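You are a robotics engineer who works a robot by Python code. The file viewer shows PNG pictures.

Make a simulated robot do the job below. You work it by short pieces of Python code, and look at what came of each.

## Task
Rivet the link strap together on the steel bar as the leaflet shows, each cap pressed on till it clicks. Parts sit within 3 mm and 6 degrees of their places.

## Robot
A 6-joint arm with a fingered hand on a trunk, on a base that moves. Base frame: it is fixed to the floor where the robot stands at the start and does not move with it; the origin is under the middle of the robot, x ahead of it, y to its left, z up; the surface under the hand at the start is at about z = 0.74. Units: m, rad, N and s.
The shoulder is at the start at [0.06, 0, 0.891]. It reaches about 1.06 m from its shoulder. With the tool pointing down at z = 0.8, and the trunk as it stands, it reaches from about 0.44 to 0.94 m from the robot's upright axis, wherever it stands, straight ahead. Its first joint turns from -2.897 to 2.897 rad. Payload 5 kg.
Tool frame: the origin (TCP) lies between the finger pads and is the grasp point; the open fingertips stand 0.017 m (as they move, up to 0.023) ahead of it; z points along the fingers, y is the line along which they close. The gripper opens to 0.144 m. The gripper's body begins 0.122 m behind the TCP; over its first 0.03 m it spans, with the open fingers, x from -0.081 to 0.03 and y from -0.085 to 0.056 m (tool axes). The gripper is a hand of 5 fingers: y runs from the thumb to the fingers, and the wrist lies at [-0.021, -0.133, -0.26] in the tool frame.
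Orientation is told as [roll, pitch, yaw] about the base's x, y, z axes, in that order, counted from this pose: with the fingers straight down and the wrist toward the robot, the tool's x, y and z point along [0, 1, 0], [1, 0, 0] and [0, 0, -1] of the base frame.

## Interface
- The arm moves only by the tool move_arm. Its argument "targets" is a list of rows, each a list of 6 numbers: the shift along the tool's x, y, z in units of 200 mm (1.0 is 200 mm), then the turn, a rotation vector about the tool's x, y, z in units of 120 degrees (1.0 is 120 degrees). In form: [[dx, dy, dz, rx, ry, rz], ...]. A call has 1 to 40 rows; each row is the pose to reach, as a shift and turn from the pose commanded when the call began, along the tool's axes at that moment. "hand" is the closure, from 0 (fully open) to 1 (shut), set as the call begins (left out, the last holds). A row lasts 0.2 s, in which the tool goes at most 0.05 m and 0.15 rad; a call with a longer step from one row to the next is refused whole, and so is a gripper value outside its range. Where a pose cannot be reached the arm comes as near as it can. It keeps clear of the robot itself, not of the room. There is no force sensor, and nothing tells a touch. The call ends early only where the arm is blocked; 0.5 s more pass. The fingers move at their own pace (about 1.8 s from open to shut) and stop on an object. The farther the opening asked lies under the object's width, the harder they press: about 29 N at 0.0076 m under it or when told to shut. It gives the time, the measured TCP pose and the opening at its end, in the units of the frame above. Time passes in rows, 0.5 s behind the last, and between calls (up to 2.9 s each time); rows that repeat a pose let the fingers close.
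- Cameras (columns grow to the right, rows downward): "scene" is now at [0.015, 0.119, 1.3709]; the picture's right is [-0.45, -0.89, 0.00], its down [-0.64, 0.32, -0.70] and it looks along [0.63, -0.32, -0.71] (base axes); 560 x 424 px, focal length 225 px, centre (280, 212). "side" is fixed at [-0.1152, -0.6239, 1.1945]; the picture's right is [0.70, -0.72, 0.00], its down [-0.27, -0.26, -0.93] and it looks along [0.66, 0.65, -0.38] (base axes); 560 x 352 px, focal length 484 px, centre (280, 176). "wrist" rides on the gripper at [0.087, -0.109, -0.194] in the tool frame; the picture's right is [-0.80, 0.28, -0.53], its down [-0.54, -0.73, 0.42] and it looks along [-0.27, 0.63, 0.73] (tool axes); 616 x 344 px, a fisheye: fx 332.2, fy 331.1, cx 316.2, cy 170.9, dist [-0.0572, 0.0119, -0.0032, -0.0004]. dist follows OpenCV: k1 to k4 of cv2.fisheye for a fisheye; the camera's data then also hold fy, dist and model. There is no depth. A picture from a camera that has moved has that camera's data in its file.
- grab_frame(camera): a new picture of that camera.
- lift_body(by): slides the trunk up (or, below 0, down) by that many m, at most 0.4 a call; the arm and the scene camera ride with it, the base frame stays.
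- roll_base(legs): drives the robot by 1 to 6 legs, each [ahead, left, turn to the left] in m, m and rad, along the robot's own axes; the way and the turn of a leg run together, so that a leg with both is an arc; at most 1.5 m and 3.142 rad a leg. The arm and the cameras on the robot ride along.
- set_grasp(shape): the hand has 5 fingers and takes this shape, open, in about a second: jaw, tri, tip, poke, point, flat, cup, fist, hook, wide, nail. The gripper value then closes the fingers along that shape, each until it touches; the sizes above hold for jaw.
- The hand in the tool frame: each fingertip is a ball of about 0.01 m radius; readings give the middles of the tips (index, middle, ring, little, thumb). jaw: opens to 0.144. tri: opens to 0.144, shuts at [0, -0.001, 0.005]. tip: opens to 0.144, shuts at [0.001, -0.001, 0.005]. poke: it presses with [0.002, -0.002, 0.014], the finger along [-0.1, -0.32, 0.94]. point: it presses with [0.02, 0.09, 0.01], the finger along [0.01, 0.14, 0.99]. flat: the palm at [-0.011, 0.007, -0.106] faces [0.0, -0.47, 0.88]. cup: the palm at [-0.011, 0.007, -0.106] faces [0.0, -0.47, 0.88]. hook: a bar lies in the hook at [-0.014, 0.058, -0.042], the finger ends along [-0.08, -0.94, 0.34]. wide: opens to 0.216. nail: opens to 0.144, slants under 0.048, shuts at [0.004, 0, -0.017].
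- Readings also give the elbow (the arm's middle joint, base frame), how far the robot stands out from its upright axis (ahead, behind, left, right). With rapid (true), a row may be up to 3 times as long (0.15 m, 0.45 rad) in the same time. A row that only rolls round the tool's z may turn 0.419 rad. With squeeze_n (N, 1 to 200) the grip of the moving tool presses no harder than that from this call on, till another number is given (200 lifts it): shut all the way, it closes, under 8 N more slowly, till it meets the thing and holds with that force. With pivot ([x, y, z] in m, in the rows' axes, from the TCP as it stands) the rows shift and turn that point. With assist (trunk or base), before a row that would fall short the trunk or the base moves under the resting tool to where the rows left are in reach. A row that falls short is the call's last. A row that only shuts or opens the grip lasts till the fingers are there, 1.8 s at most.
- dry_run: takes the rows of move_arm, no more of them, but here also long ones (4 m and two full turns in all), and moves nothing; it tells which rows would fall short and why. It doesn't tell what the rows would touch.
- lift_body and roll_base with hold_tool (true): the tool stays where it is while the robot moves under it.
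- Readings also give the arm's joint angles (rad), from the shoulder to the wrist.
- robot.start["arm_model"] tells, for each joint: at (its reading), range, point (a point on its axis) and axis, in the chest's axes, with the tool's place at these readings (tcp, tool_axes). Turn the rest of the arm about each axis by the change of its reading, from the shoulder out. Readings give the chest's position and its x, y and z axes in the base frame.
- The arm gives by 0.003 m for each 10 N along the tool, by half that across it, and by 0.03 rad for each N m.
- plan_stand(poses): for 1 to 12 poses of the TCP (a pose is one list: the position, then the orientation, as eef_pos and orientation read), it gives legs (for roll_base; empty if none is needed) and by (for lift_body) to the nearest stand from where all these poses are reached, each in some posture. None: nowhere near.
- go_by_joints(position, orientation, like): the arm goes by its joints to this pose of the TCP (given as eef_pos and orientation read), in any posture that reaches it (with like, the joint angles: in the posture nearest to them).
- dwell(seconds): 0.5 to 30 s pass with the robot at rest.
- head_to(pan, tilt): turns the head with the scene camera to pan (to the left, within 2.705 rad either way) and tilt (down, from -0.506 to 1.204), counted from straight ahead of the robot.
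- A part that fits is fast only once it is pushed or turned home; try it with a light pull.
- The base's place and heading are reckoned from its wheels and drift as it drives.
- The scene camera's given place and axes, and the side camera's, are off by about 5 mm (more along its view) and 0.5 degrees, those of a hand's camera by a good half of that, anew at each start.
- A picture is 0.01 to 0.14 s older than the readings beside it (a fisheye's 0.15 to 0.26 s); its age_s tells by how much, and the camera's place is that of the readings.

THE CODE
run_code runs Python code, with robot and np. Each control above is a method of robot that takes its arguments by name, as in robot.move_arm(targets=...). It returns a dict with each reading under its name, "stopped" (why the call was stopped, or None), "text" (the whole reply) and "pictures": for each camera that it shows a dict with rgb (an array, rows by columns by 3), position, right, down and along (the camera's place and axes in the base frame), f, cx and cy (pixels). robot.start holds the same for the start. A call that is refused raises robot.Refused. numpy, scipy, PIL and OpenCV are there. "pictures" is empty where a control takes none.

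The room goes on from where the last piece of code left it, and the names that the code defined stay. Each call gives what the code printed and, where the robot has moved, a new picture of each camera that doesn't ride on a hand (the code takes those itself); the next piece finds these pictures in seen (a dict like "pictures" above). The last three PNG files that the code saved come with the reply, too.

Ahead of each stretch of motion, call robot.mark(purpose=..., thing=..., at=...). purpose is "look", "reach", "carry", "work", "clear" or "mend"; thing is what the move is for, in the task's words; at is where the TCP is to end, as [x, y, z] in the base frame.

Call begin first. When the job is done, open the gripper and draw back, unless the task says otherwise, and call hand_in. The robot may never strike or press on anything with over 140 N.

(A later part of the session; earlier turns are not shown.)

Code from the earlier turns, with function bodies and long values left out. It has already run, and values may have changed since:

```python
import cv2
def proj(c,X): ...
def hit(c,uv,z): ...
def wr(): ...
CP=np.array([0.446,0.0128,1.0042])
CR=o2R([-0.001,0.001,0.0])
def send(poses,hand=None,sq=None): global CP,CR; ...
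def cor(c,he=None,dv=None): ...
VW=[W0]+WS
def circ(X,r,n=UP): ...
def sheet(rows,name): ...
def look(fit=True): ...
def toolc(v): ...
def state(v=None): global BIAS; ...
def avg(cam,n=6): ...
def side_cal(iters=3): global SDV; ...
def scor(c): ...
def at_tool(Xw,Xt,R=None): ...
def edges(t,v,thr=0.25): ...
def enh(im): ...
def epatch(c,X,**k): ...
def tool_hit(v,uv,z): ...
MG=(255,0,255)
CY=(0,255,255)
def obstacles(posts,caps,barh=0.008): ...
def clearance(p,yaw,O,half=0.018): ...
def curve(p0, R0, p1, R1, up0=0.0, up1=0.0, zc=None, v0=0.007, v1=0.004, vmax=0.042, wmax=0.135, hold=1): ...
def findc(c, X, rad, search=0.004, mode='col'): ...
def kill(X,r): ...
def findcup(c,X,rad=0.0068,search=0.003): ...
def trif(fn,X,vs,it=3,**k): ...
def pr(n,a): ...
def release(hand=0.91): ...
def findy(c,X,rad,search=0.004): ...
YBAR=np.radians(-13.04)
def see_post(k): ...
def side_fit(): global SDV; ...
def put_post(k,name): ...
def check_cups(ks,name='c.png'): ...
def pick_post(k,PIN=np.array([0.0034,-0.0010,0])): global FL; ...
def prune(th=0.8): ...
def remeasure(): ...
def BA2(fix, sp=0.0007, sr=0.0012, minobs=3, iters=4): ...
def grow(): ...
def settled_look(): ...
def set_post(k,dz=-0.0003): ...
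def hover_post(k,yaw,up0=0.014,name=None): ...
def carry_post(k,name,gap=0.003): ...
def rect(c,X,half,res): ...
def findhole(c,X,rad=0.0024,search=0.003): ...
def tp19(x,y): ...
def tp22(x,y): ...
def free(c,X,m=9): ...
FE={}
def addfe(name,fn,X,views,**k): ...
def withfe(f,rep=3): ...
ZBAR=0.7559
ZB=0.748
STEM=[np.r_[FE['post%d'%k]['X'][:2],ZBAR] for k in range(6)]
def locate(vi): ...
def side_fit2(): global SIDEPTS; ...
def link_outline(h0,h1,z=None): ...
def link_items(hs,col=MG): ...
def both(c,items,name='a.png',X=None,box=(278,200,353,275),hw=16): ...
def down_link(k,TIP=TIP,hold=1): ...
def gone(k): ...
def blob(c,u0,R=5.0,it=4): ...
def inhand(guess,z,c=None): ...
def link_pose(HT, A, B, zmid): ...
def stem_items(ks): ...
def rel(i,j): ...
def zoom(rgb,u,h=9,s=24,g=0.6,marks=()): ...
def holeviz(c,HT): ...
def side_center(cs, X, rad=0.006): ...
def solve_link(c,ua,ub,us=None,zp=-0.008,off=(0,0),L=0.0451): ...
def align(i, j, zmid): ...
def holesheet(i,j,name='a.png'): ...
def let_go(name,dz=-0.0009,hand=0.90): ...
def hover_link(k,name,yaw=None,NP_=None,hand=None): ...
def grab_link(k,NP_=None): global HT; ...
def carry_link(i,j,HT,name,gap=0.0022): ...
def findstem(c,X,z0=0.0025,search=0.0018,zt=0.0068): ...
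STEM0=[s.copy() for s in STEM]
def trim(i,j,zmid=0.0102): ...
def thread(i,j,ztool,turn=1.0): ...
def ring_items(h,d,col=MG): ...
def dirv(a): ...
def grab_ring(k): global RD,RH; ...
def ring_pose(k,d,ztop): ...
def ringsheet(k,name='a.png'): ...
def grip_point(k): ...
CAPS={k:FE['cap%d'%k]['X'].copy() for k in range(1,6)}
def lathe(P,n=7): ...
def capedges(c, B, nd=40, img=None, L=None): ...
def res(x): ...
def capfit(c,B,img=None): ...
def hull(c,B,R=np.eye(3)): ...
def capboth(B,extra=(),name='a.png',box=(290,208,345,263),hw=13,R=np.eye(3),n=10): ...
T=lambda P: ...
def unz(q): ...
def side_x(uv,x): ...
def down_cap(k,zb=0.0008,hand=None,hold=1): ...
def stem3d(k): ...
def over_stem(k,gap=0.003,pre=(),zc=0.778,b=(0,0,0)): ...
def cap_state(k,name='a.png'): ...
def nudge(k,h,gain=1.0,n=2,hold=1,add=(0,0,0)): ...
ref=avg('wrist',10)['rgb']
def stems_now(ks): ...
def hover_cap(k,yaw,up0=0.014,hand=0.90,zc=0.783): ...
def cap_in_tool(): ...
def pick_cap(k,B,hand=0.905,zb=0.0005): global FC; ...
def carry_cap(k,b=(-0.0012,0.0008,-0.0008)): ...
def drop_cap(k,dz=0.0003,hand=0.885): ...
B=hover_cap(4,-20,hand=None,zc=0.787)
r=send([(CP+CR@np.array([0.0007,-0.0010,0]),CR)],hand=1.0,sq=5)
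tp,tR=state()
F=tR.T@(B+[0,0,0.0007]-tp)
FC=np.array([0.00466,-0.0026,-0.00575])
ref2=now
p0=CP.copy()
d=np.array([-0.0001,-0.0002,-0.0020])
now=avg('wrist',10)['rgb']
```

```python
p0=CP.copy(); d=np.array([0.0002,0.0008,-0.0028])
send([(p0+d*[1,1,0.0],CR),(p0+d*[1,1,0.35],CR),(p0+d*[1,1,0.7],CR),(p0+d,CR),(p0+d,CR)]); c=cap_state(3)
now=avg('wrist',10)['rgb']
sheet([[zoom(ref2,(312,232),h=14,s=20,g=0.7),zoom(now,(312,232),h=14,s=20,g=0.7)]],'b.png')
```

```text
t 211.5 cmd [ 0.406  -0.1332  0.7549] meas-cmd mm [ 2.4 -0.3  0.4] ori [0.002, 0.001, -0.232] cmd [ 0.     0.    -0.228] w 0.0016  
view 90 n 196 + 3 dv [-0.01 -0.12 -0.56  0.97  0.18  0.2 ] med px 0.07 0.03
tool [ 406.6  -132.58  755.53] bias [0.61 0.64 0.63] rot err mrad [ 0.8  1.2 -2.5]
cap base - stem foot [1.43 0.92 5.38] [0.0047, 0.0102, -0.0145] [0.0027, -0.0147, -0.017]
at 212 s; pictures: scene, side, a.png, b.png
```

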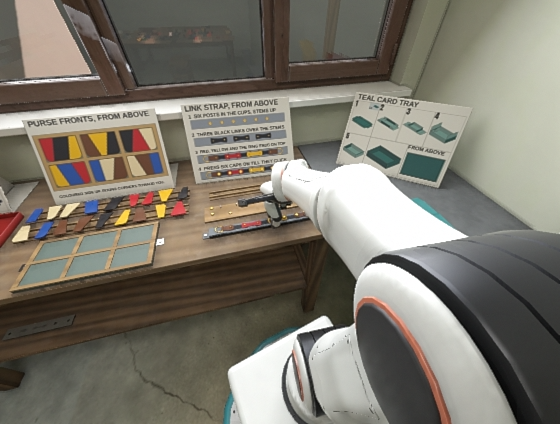

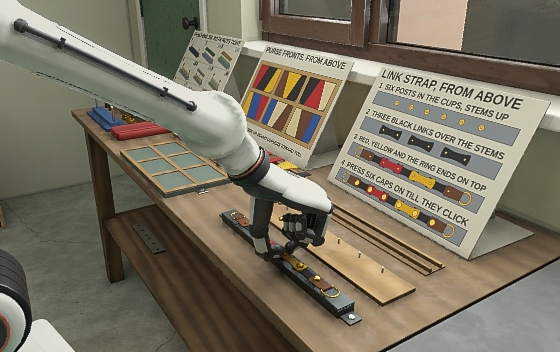

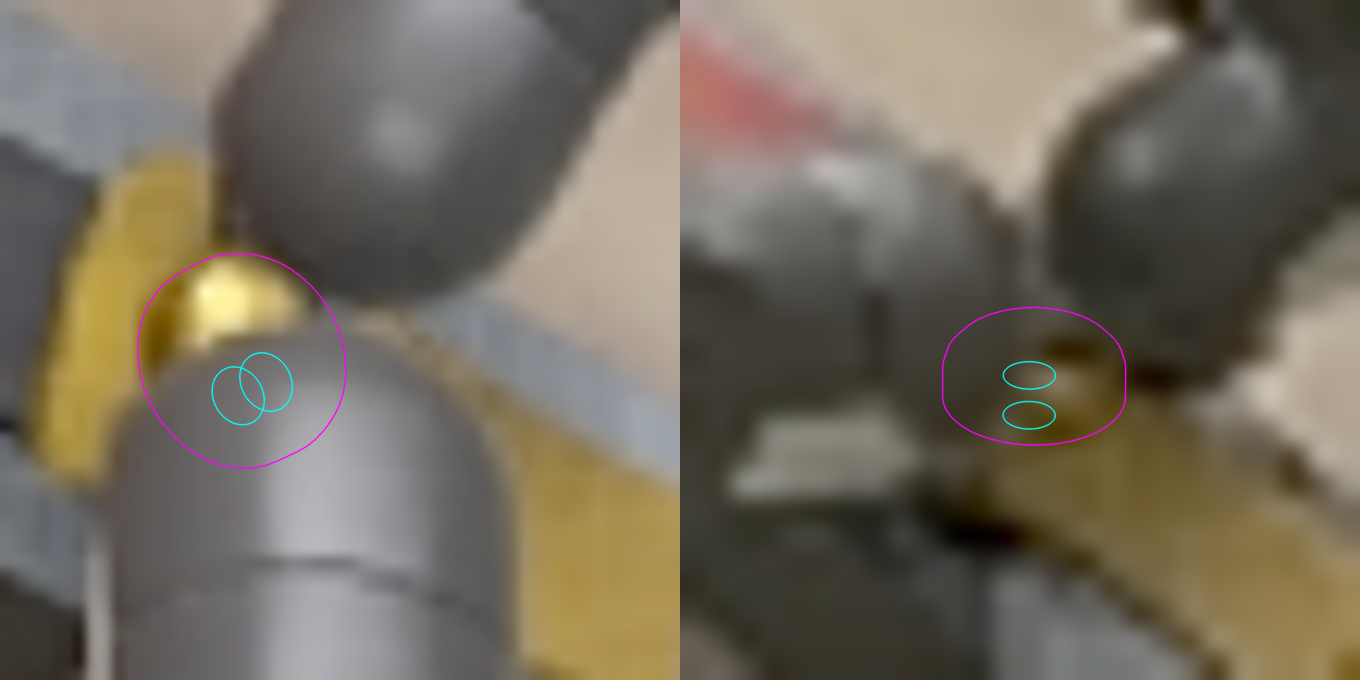

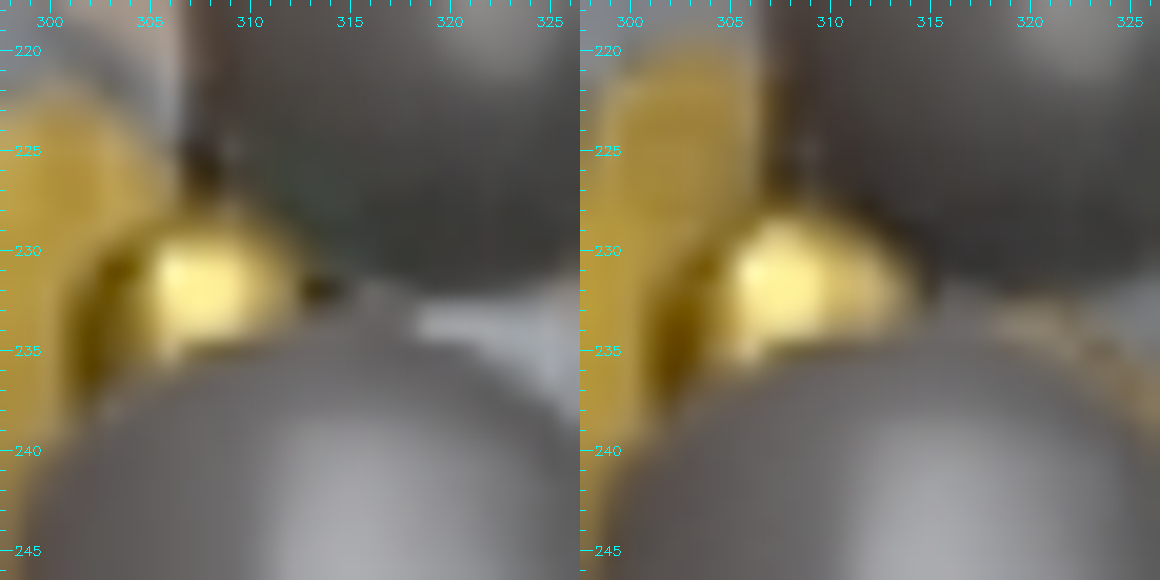

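```python
drop_cap(3,dz=0.0); o=stems_now((2,1,0))
```

```text
t 213.9 cmd [ 0.406  -0.1332  0.7549] meas-cmd mm [ 1.   0.2 -0.1] ori [0.002, 0.002, -0.232] cmd [ 0.     0.    -0.228] w 0.0174  
view 91 n 185 + 3 dv [ 0.21  0.07 -1.26 -0.9   0.85  0.71] med px 0.08 0.08
tool [ 406.23 -132.34  753.9 ] bias [ 0.24  0.88 -1.  ] rot err mrad [ 1.6  2.8 -2.4]
stem 3 [0.94 0.53 0.  ]
stem 2 [-0.14  0.4   0.  ]
stem 1 [-0.78  0.58  0.  ]
at 214 s; pictures: scene, side, a.png, b.png
```

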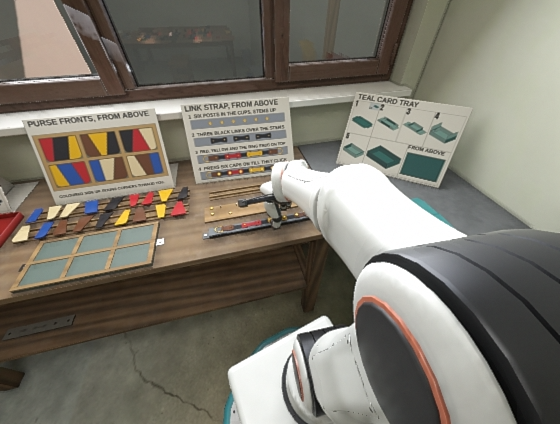

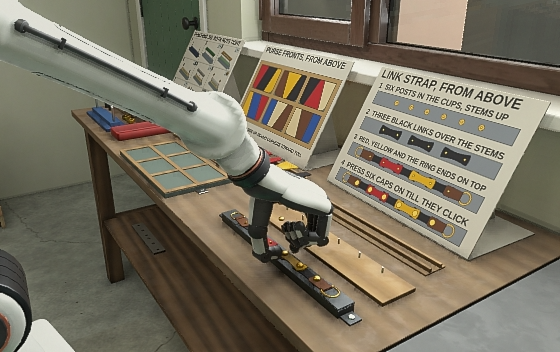

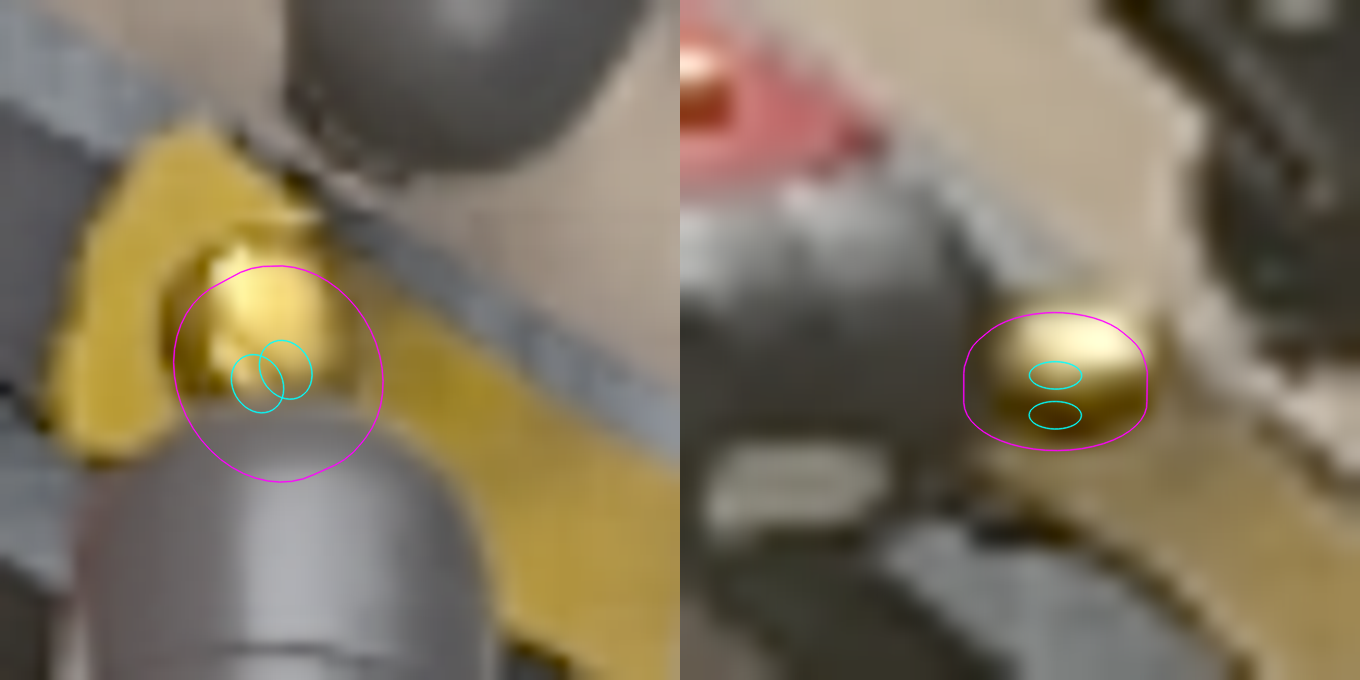

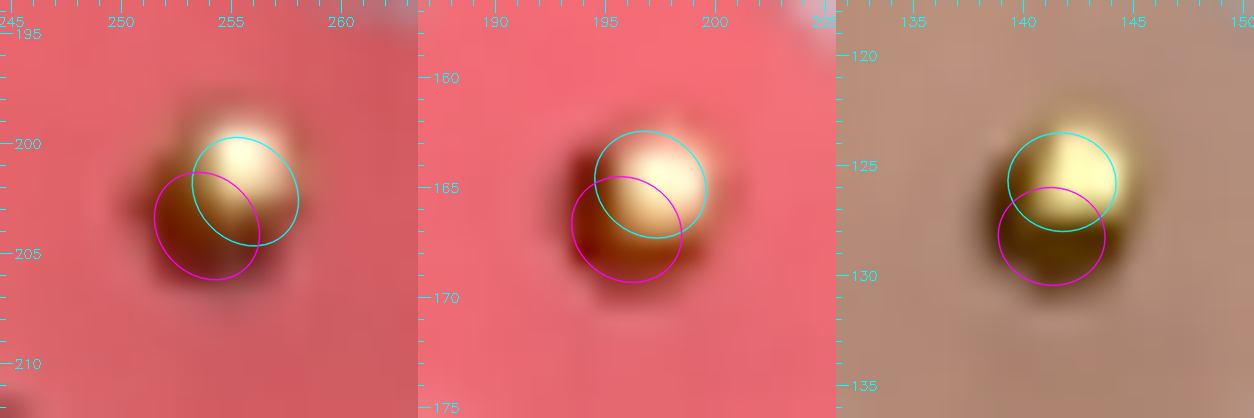

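```python
def tipblob(cc,X,img=None):
    u=proj(cc,X+[0,0,0.008]); g=np.arange(-20,21)/4; gx,gy=np.meshgrid(g,g)
    p=cv2.remap((cc['rgb'] if img is None else img).astype(np.float32),(u[0]+gx).astype(np.float32),(u[1]+gy).astype(np.float32),cv2.INTER_CUBIC)
    Y=p[...,1]+p[...,2]*0.7; Y=np.where(np.hypot(gx,gy)<4.2,Y,0); bg=np.median((p[...,1]+p[...,2]*0.7)[np.hypot(gx,gy)>4.6])
    w=np.clip(Y-(0.5*Y.max()+0.5*bg),0,None); return u+np.array([(w*gx).sum(),(w*gy).sum()])/w.sum(),u
for i,v in enumerate(VW):
    tp,tR=toolc(v); cc=cor(v)
    if abs(np.arctan2(tR[1,1],tR[0,1])-YBAR)>0.1 or i<8: continue
    for k in range(6):
        t=tR.T@(STEM0[k]-tp)
        if 0.035<t[0]<0.10 and abs(t[1])<0.012 and t[2]<0.012 and (i>=59 or (i<32 and k<(i-8)//4+1)):
            b,u=tipblob(cc,STEM0[k]); X=hit(cc,b,STEM0[k][2]+0.008)
            print(i,'stem',k+1,'x',round(t[0]*1000),'blob-orig px',np.round(b-u,2),'mm',np.round((X-STEM0[k])[:2]*1000,2))
cs=scor(avg('side',16))
sheet([[zoom(cs['rgb'],proj(cs,STEM[k]+[0,0,.006]),h=7,s=28,g=0.7,marks=[(proj(cs,circ(STEM0[k]+[0,0,.008],0.0017)),CY),(proj(cs,circ(STEM0[k]+[0,0,.005],0.0017)),CY)]) for k in (0,1,2)]],'a.png')
```

```text
15 stem 1 x 50 blob-orig px [-1.04 -0.11] mm [-0.2   0.73]
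18 stem 1 x 91 blob-orig px [-0.35  0.86] mm [-0.68  0.04]
18 stem 2 x 46 blob-orig px [-3.12 -1.44] mm [0.19 2.3 ]
21 stem 2 x 92 blob-orig px [-1.74 -0.26] mm [-0.31  1.14]
21 stem 3 x 47 blob-orig px [-1.05 -0.43] mm [0.02 0.77]
24 stem 3 x 92 blob-orig px [-0.89  0.02] mm [-0.26  0.55]
24 stem 4 x 48 blob-orig px [-2.22 -1.08] mm [0.17 1.63]
27 stem 4 x 92 blob-orig px [-0.7  0.2] mm [-0.33  0.4 ]
27 stem 5 x 47 blob-orig px [-1.03 -0.14] mm [-0.17  0.72]
59 stem 5 x 66 blob-orig px [ 1.4  -0.57] mm [ 0.78 -0.83]
60 stem 5 x 66 blob-orig px [ 1.17 -0.73] mm [ 0.81 -0.63]
61 stem 5 x 66 blob-orig px [ 1.22 -0.44] mm [ 0.62 -0.71]
75 stem 4 x 94 blob-orig px [0.49 0.65] mm [-0.31 -0.46]
75 stem 5 x 49 blob-orig px [ 1.08 -0.78] mm [ 0.84 -0.63]
76 stem 4 x 93 blob-orig px [0.57 1.18] mm [-0.65 -0.61]
76 stem 5 x 48 blob-orig px [ 1.46 -0.28] mm [ 0.57 -0.95]
77 stem 4 x 93 blob-orig px [0.53 0.51] mm [-0.2  -0.44]
77 stem 5 x 48 blob-orig px [ 0.57 -0.7 ] mm [ 0.63 -0.29]
78 stem 4 x 94 blob-orig px [0.87 0.95] mm [-0.4  -0.74]
78 stem 5 x 49 blob-orig px [ 0.69 -0.86] mm [ 0.77 -0.34]
79 stem 4 x 94 blob-orig px [0.65 0.67] mm [-0.27 -0.54]
79 stem 5 x 49 blob-orig px [ 0.55 -1.  ] mm [ 0.83 -0.22]
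82 stem 3 x 93 blob-orig px [-0.33  0.22] mm [-0.24  0.16]
82 stem 4 x 48 blob-orig px [0.35 0.26] mm [-0.09 -0.28]
83 stem 3 x 94 blob-orig px [-0.53 -0.01] mm [-0.14  0.33]
83 stem 4 x 49 blob-orig px [0.35 0.64] mm [-0.35 -0.32]
84 stem 3 x 94 blob-orig px [-0.36  0.03] mm [-0.12  0.22]
84 stem 4 x 49 blob-orig px [0.65 0.96] mm [-0.49 -0.56]
88 stem 2 x 94 blob-orig px [-0.2   0.23] mm [-0.21  0.07]
88 stem 3 x 49 blob-orig px [-0.59 -0.05] mm [-0.12  0.41]
89 stem 2 x 96 blob-orig px [-0.2   0.07] mm [-0.11  0.11]
89 stem 3 x 51 blob-orig px [-0.47  0.05] mm [-0.15  0.31]
90 stem 2 x 94 blob-orig px [-0.18  0.13] mm [-0.14  0.08]
90 stem 3 x 48 blob-orig px [-0.87 -0.38] mm [0.04 0.64]
91 stem 2 x 94 blob-orig px [-0.43 -0.09] mm [-0.06  0.29]
91 stem 3 x 48 blob-orig px [-1.42 -2.09] mm [1.07 1.24]
at 214 s; pictures: a.png
```

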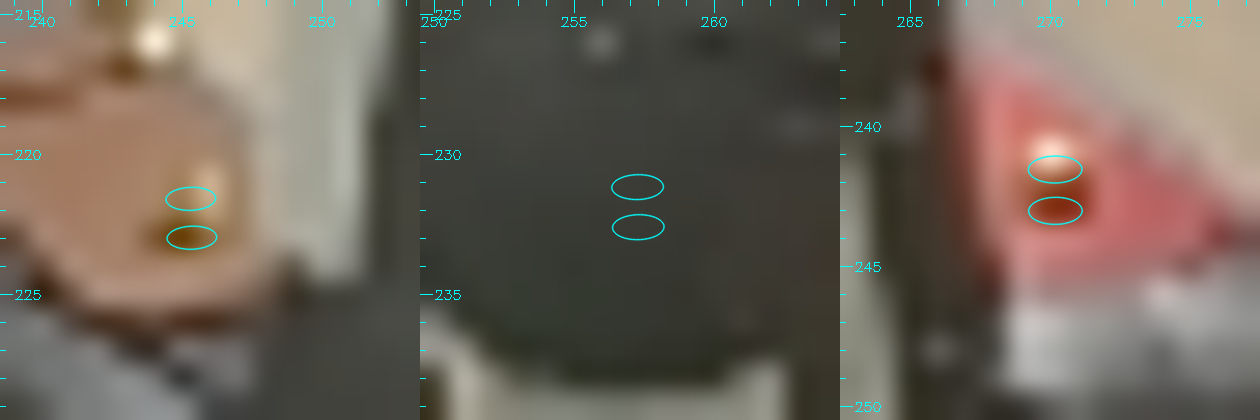

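```python
STEM[2]=STEM[2]+[0.00105,0.00075,0]; STEM[3]=STEM[3]+[0.0016,0.0010,0]; STEM[1]=STEM[1]+[0,0.0002,0]
ZGC=0.7404
B=hover_cap(3,-13.04,hand=None,zc=0.785)
cs=scor(avg('side',16))
sheet([[zoom(cs['rgb'],proj(cs,STEM[k]+[0,0,.006]),h=7,s=28,g=0.7,marks=[(proj(cs,circ(STEM[k]+[0,0,.008],0.0017)),CY),(proj(cs,circ(STEM[k]+[0,0,.005],0.0017)),CY)] if k<3 else [(proj(cs,hull(cs,STEM[k]+[0,0,.006])),MG)]) for k in ks] for ks in ((0,1,2),(3,4,5))],'b.png')
```

```text
t 216.2 cmd [ 0.5116 -0.0242  0.7714] meas-cmd mm [ 0.3 -0.1  0.6] ori [0.0, 0.004, -0.232] cmd [ 0.     0.    -0.228] w 0.0168  
view 92 n 363 + 2 dv [ 0.81 -0.77  0.5  -1.15  0.88 -0.7 ] med px 0.07 0.28
tool [511.83 -24.15 769.55] bias [ 0.22  0.1  -1.85] rot err mrad [-0.7  4.7 -2.7]
cap found - map [0.17 0.15 0.  ] 38 0.7
at 216 s; pictures: scene, side, a.png, b.png
```

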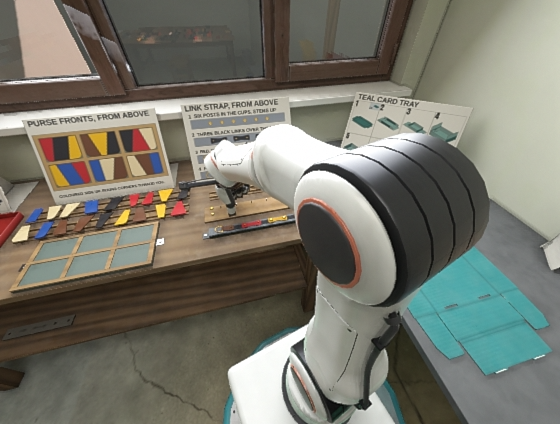

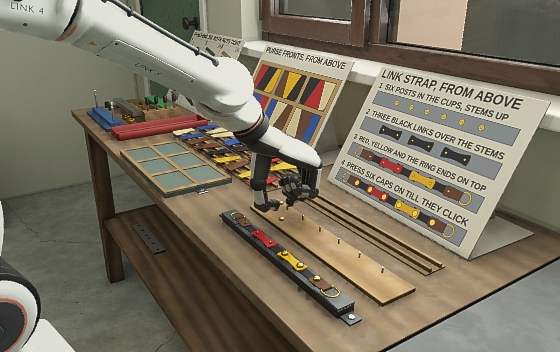

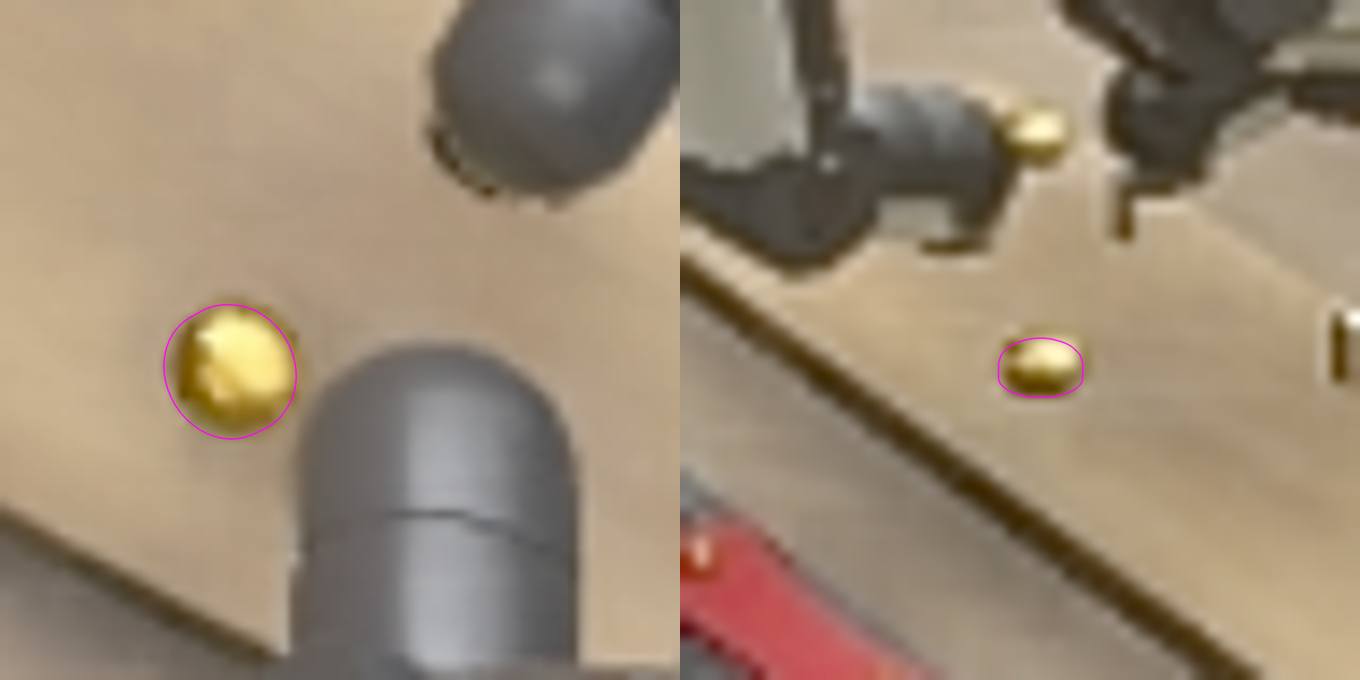

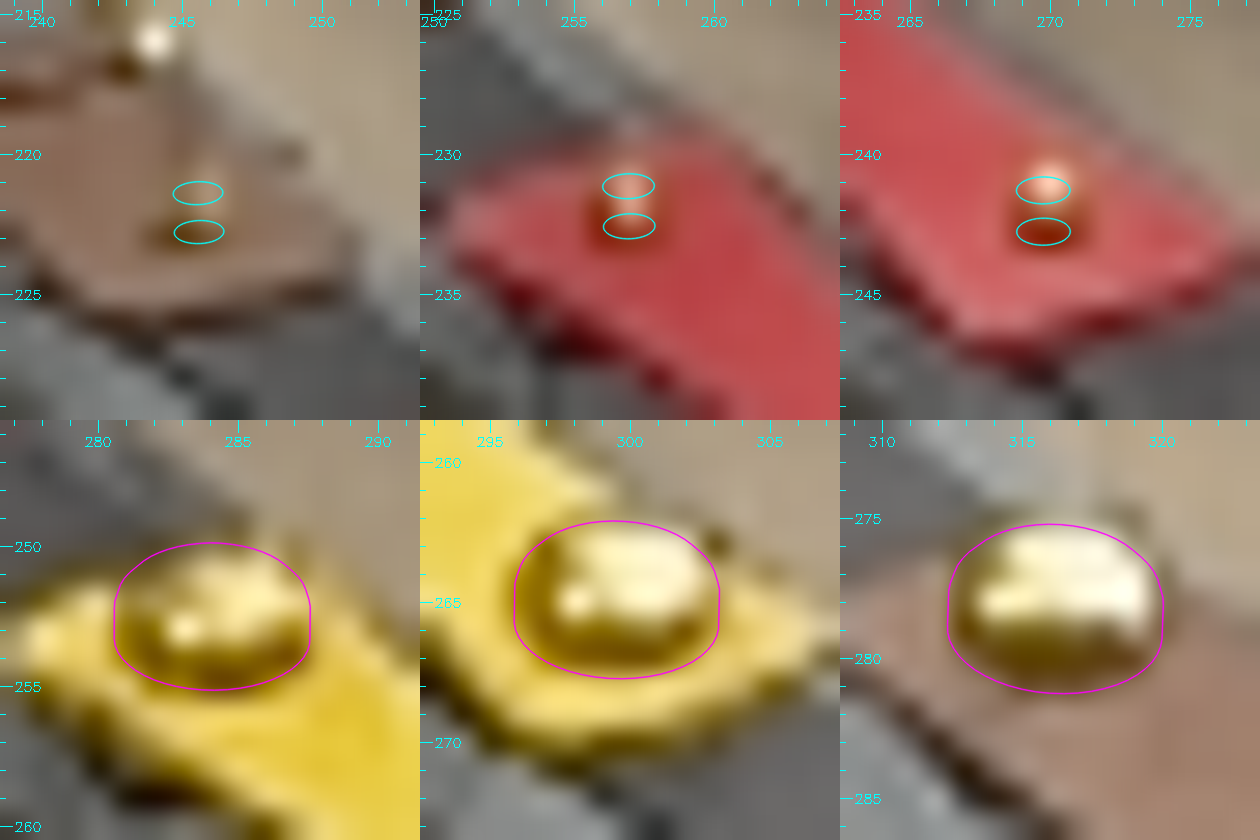

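```python
def pick_cap(k,B,hand=0.905,zb=0.0008):
    global FC
    CAPS[k][:2]=B[:2]; down_cap(k,zb=zb,hand=hand,hold=0)
    r=send([(CP,CR)],hand=1.0,sq=5); print(r['fingertips'][0],r['fingertips'][4])
    kill(B,0.012)
    if 'cap%d'%k in FE: FE['cap%d'%k]['gone']=True
    c=look(); tp,tR=state(); F=tR.T@(B+[0,0,0.0007]-tp); print('cap base in tool before closing',np.round(F*1000,2))
    FC=np.array([F[0],-0.0018,F[2]]); capboth(tp+tR@FC)
PINC=np.array([0.0036,-0.0016,0])
pick_cap(3,(B+np.r_[CAPS[3][:2],ZB])/2)
```

```text
tool [511.83 -24.15 769.55] bias [ 0.22  0.1  -1.85] rot err mrad [-0.7  4.7 -2.7]
t 217.5 cmd [ 0.5125 -0.0212  0.7414] meas-cmd mm [ 1.5 -0.1 -0.2] ori [0.002, 0.002, -0.232] cmd [ 0.     0.    -0.228] w 0.0134  
t 218.8 cmd [ 0.5125 -0.0212  0.7414] meas-cmd mm [ 1.2 -0.2  0.3] ori [0.002, 0.002, -0.232] cmd [ 0.     0.    -0.228] w 0.004  
[0.0046, 0.0116, -0.0151] [0.0031, -0.0133, -0.0178]
view 93 n 318 + 2 dv [-0.31  0.07  0.63 -0.95  0.32 -0.86] med px 0.06 0.08
tool [512.34 -21.97 741.89] bias [-0.14 -0.75  0.44] rot err mrad [ 0.8  2.8 -2.2]
cap base in tool before closing [ 4.51 -1.46 -6.81]
at 219 s; pictures: scene, side, a.png
```

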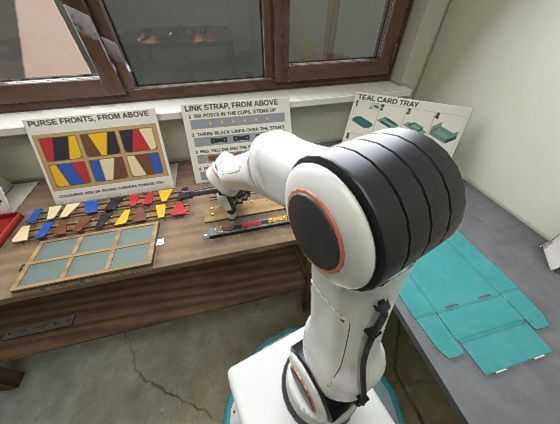

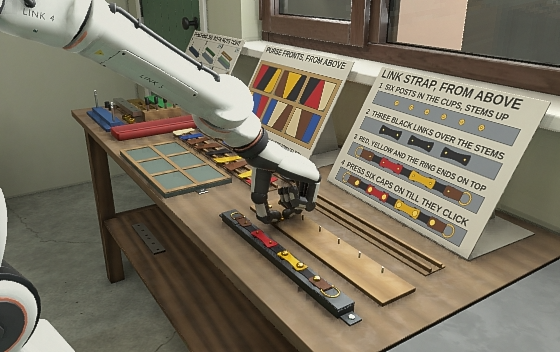

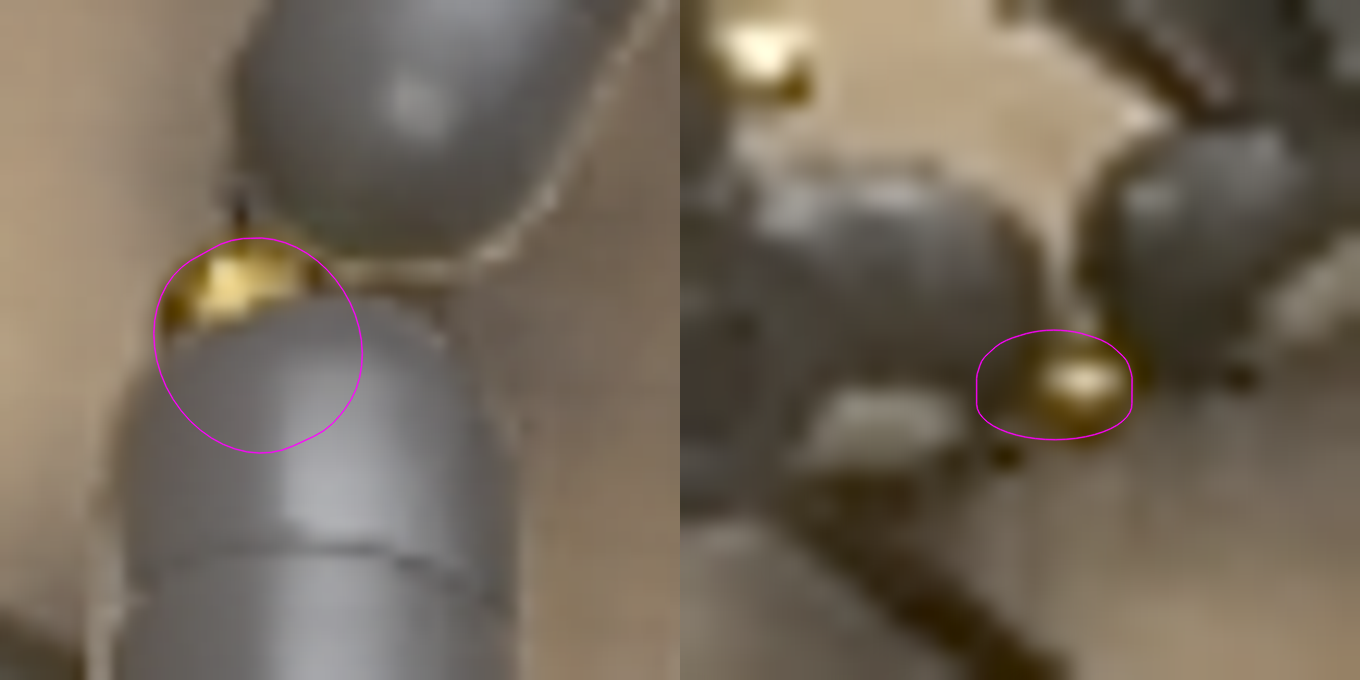

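```python
FC=np.array([0.0045,-0.0018,-0.0068])
c=carry_cap(2,b=(-0.0005,0.0006,0.0))
now=avg('wrist',10)['rgb']
sheet([[zoom(ref,(312,232),h=14,s=20,g=0.7),zoom(now,(312,232),h=14,s=20,g=0.7)]],'b.png')
```

```text
t 221.3 cmd [ 0.4158 -0.0889  0.7601] meas-cmd mm [-1.7 -1.8 -0.7] ori [0.002, 0.002, -0.232] cmd [ 0.     0.    -0.228] w 0.0036  
view 94 n 213 + 2 dv [-1.81  0.31  0.52  0.18  0.34  0.1 ] med px 0.06 0.08
tool [413.66 -89.58 758.35] bias [-2.1  -0.72 -1.75] rot err mrad [ 1.8  1.9 -2.6]
cap base - stem foot [-1.57 -1.33  9.26] [0.0057, 0.0114, -0.0147] [0.0035, -0.0135, -0.0178]
at 221 s; pictures: scene, side, a.png, b.png
```

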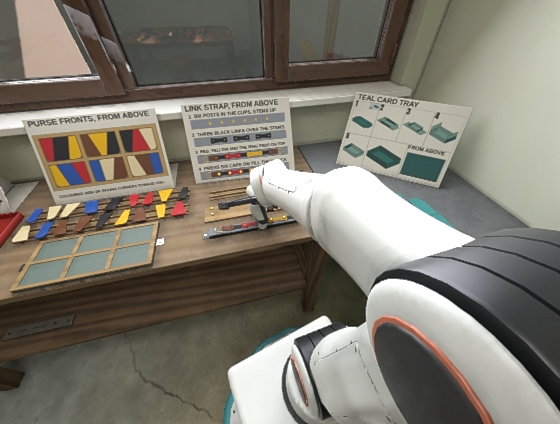

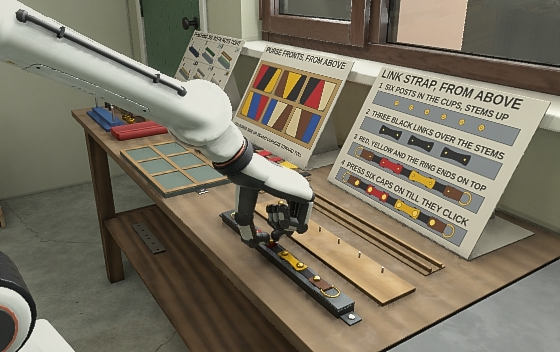

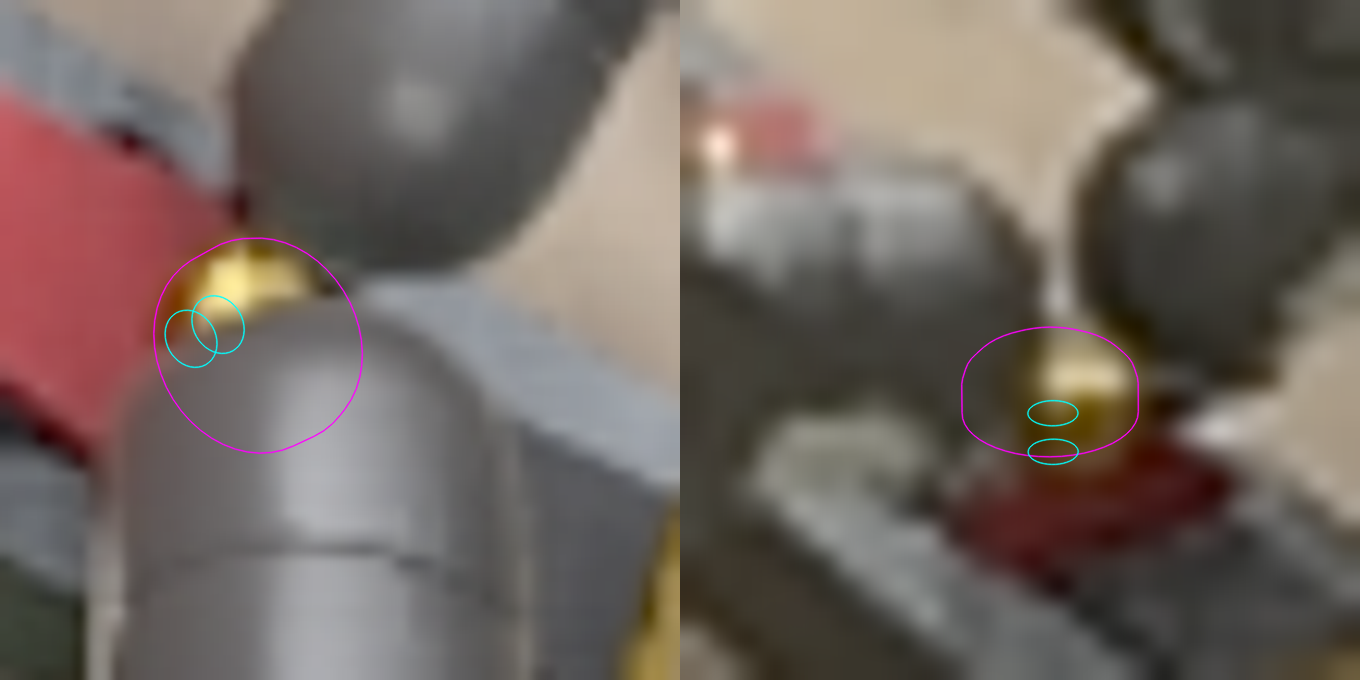

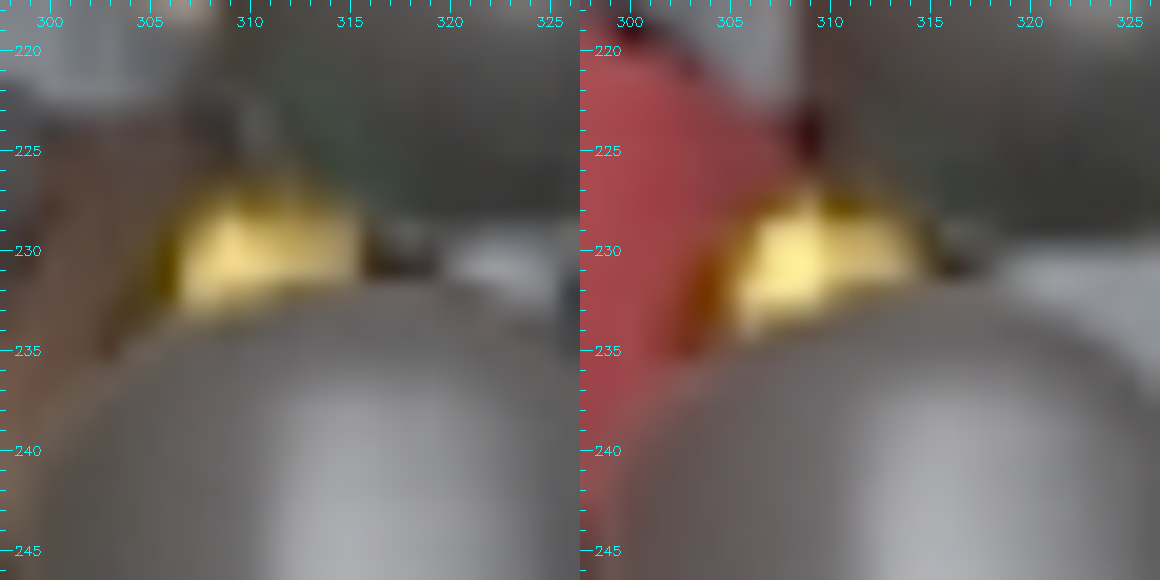

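```python
FC=np.array([0.0043,-0.0019,-0.0069]); ref2=now
p0=CP.copy(); d=np.array([0.0010,0.0009,-0.0004])
send([(p0+d,CR)]*3); c=cap_state(2)
```

```text
t 222.1 cmd [ 0.4168 -0.088   0.7597] meas-cmd mm [-1.8 -1.1 -0.6] ori [0.0, 0.002, -0.23] cmd [ 0.     0.    -0.228] w 0.0035  
view 95 n 201 + 2 dv [ 0.7   0.44  0.01  0.36  0.06 -0.9 ] med px 0.05 0.1
tool [414.84 -88.5  759.12] bias [-1.92 -0.54 -0.58] rot err mrad [ 0.9  3.2 -2.5]
cap base - stem foot [-0.53 -0.42 10.12] [0.0057, 0.0114, -0.0147] [0.0035, -0.0135, -0.0178]
at 222 s; pictures: scene, side, a.png
```

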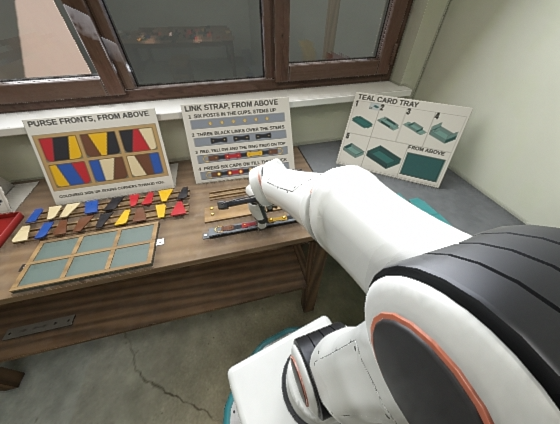

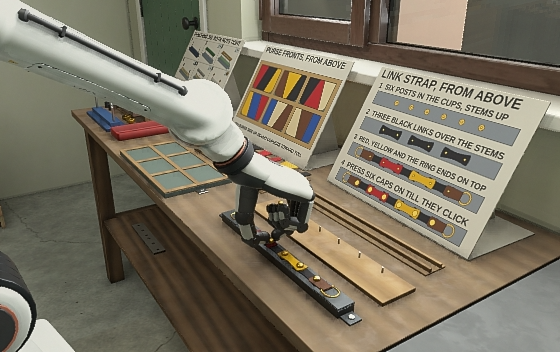

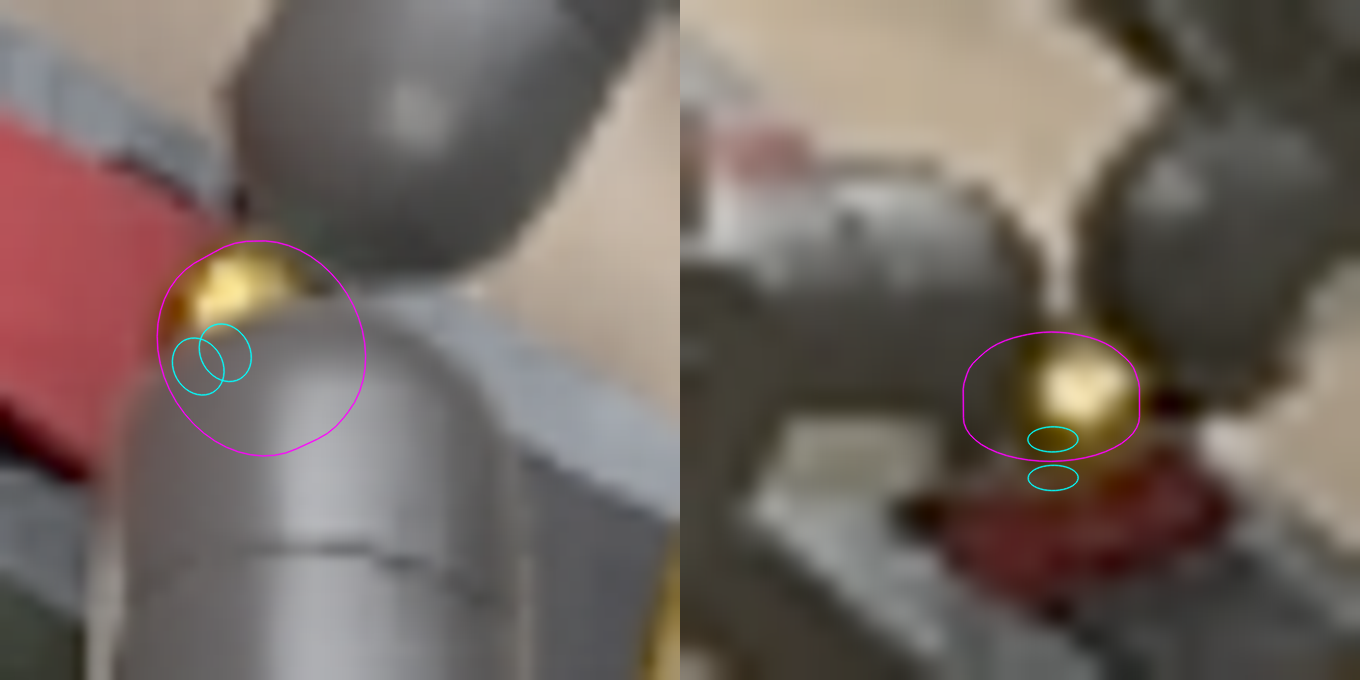

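```python
ref2=avg('wrist',10)['rgb']
p0=CP.copy(); d=np.array([0.0,0.0001,-0.0047])
send([(p0+d*[1,1,0.35],CR),(p0+d*[1,1,0.7],CR),(p0+d,CR),(p0+d,CR),(p0+d,CR)]); c=cap_state(2)
now=avg('wrist',10)['rgb']
sheet([[zoom(ref2,(312,232),h=14,s=20,g=0.7),zoom(now,(312,232),h=14,s=20,g=0.7)]],'b.png')
```

```text
t 223.6 cmd [ 0.4168 -0.0879  0.755 ] meas-cmd mm [-1.2 -0.8  1.8] ori [0.002, 0.002, -0.232] cmd [ 0.     0.    -0.228] w 0.0038  
view 96 n 209 + 2 dv [-0.54  0.36  0.55 -1.    0.18  0.23] med px 0.06 0.23
tool [415.75 -88.56 755.54] bias [-1.01 -0.7   0.54] rot err mrad [ 1.5  1.4 -2.4]
cap base - stem foot [ 0.37 -0.48  6.55] [0.0046, 0.012, -0.0153] [0.003, -0.0147, -0.0166]
at 224 s; pictures: scene, side, a.png, b.png
```

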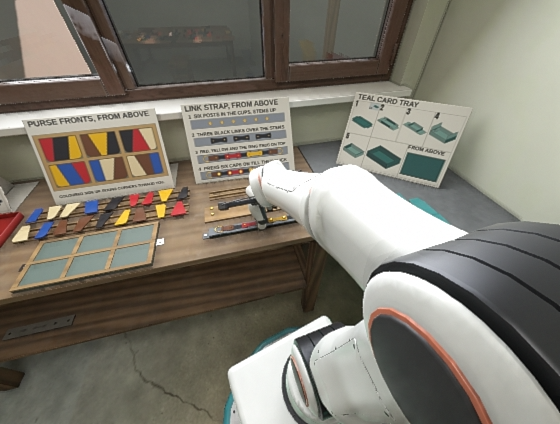

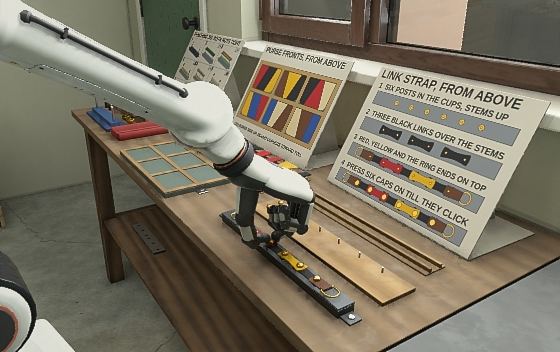

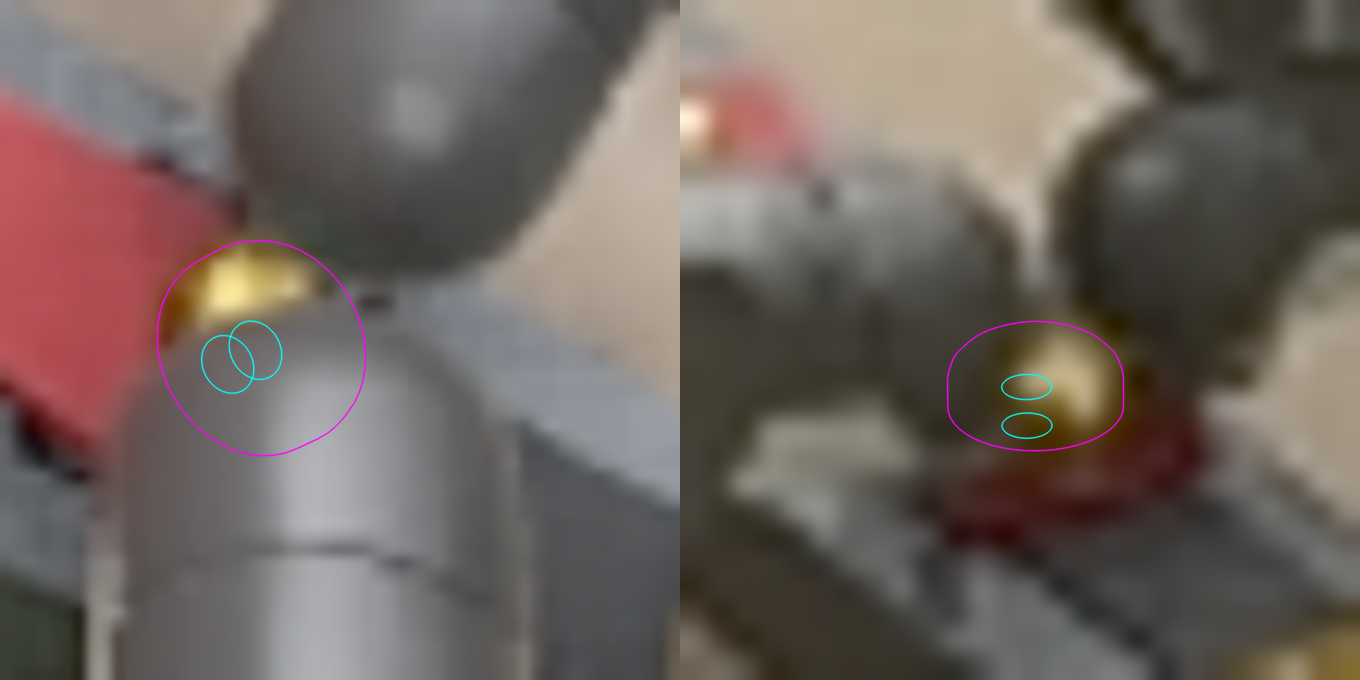

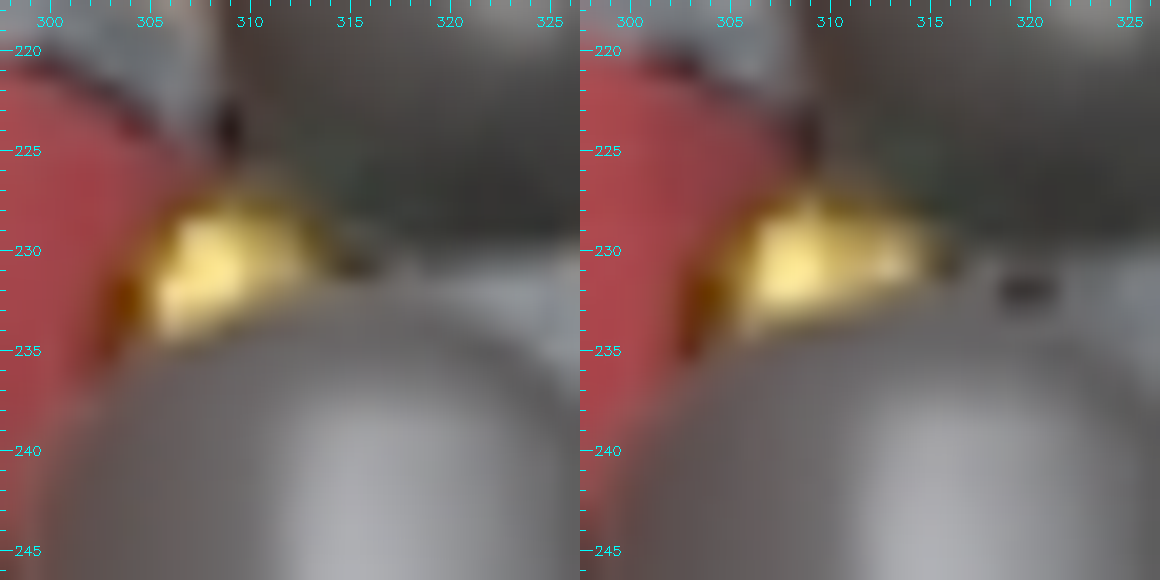

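```python
drop_cap(2,dz=0.0012); o=stems_now((1,0))
cc=cor(VW[-1])
for k in (1,0):
    b,u=tipblob(cc,STEM0[k]); print(k,np.round((hit(cc,b,ZBAR+0.008)-STEM[k])[:2]*1000,2))
```

```text
t 224.7 cmd [ 0.4168 -0.0879  0.7562] meas-cmd mm [-1.  -0.6  0.2] ori [0.002, 0.002, -0.232] cmd [ 0.     0.    -0.228] w 0.0144  
view 97 n 213 + 2 dv [-0.5   0.34  0.48 -1.13  0.43  0.14] med px 0.05 0.17
tool [415.85 -88.34 755.  ] bias [-0.91 -0.48 -1.2 ] rot err mrad [ 1.1  2.7 -2.3]
stem 2 [-0.02  0.08  0.  ]
stem 1 [-0.78  0.7   0.  ]
1 [ 0.34 -0.16]
0 [0.06 0.07]
at 225 s; pictures: scene, side, a.png, b.png
```

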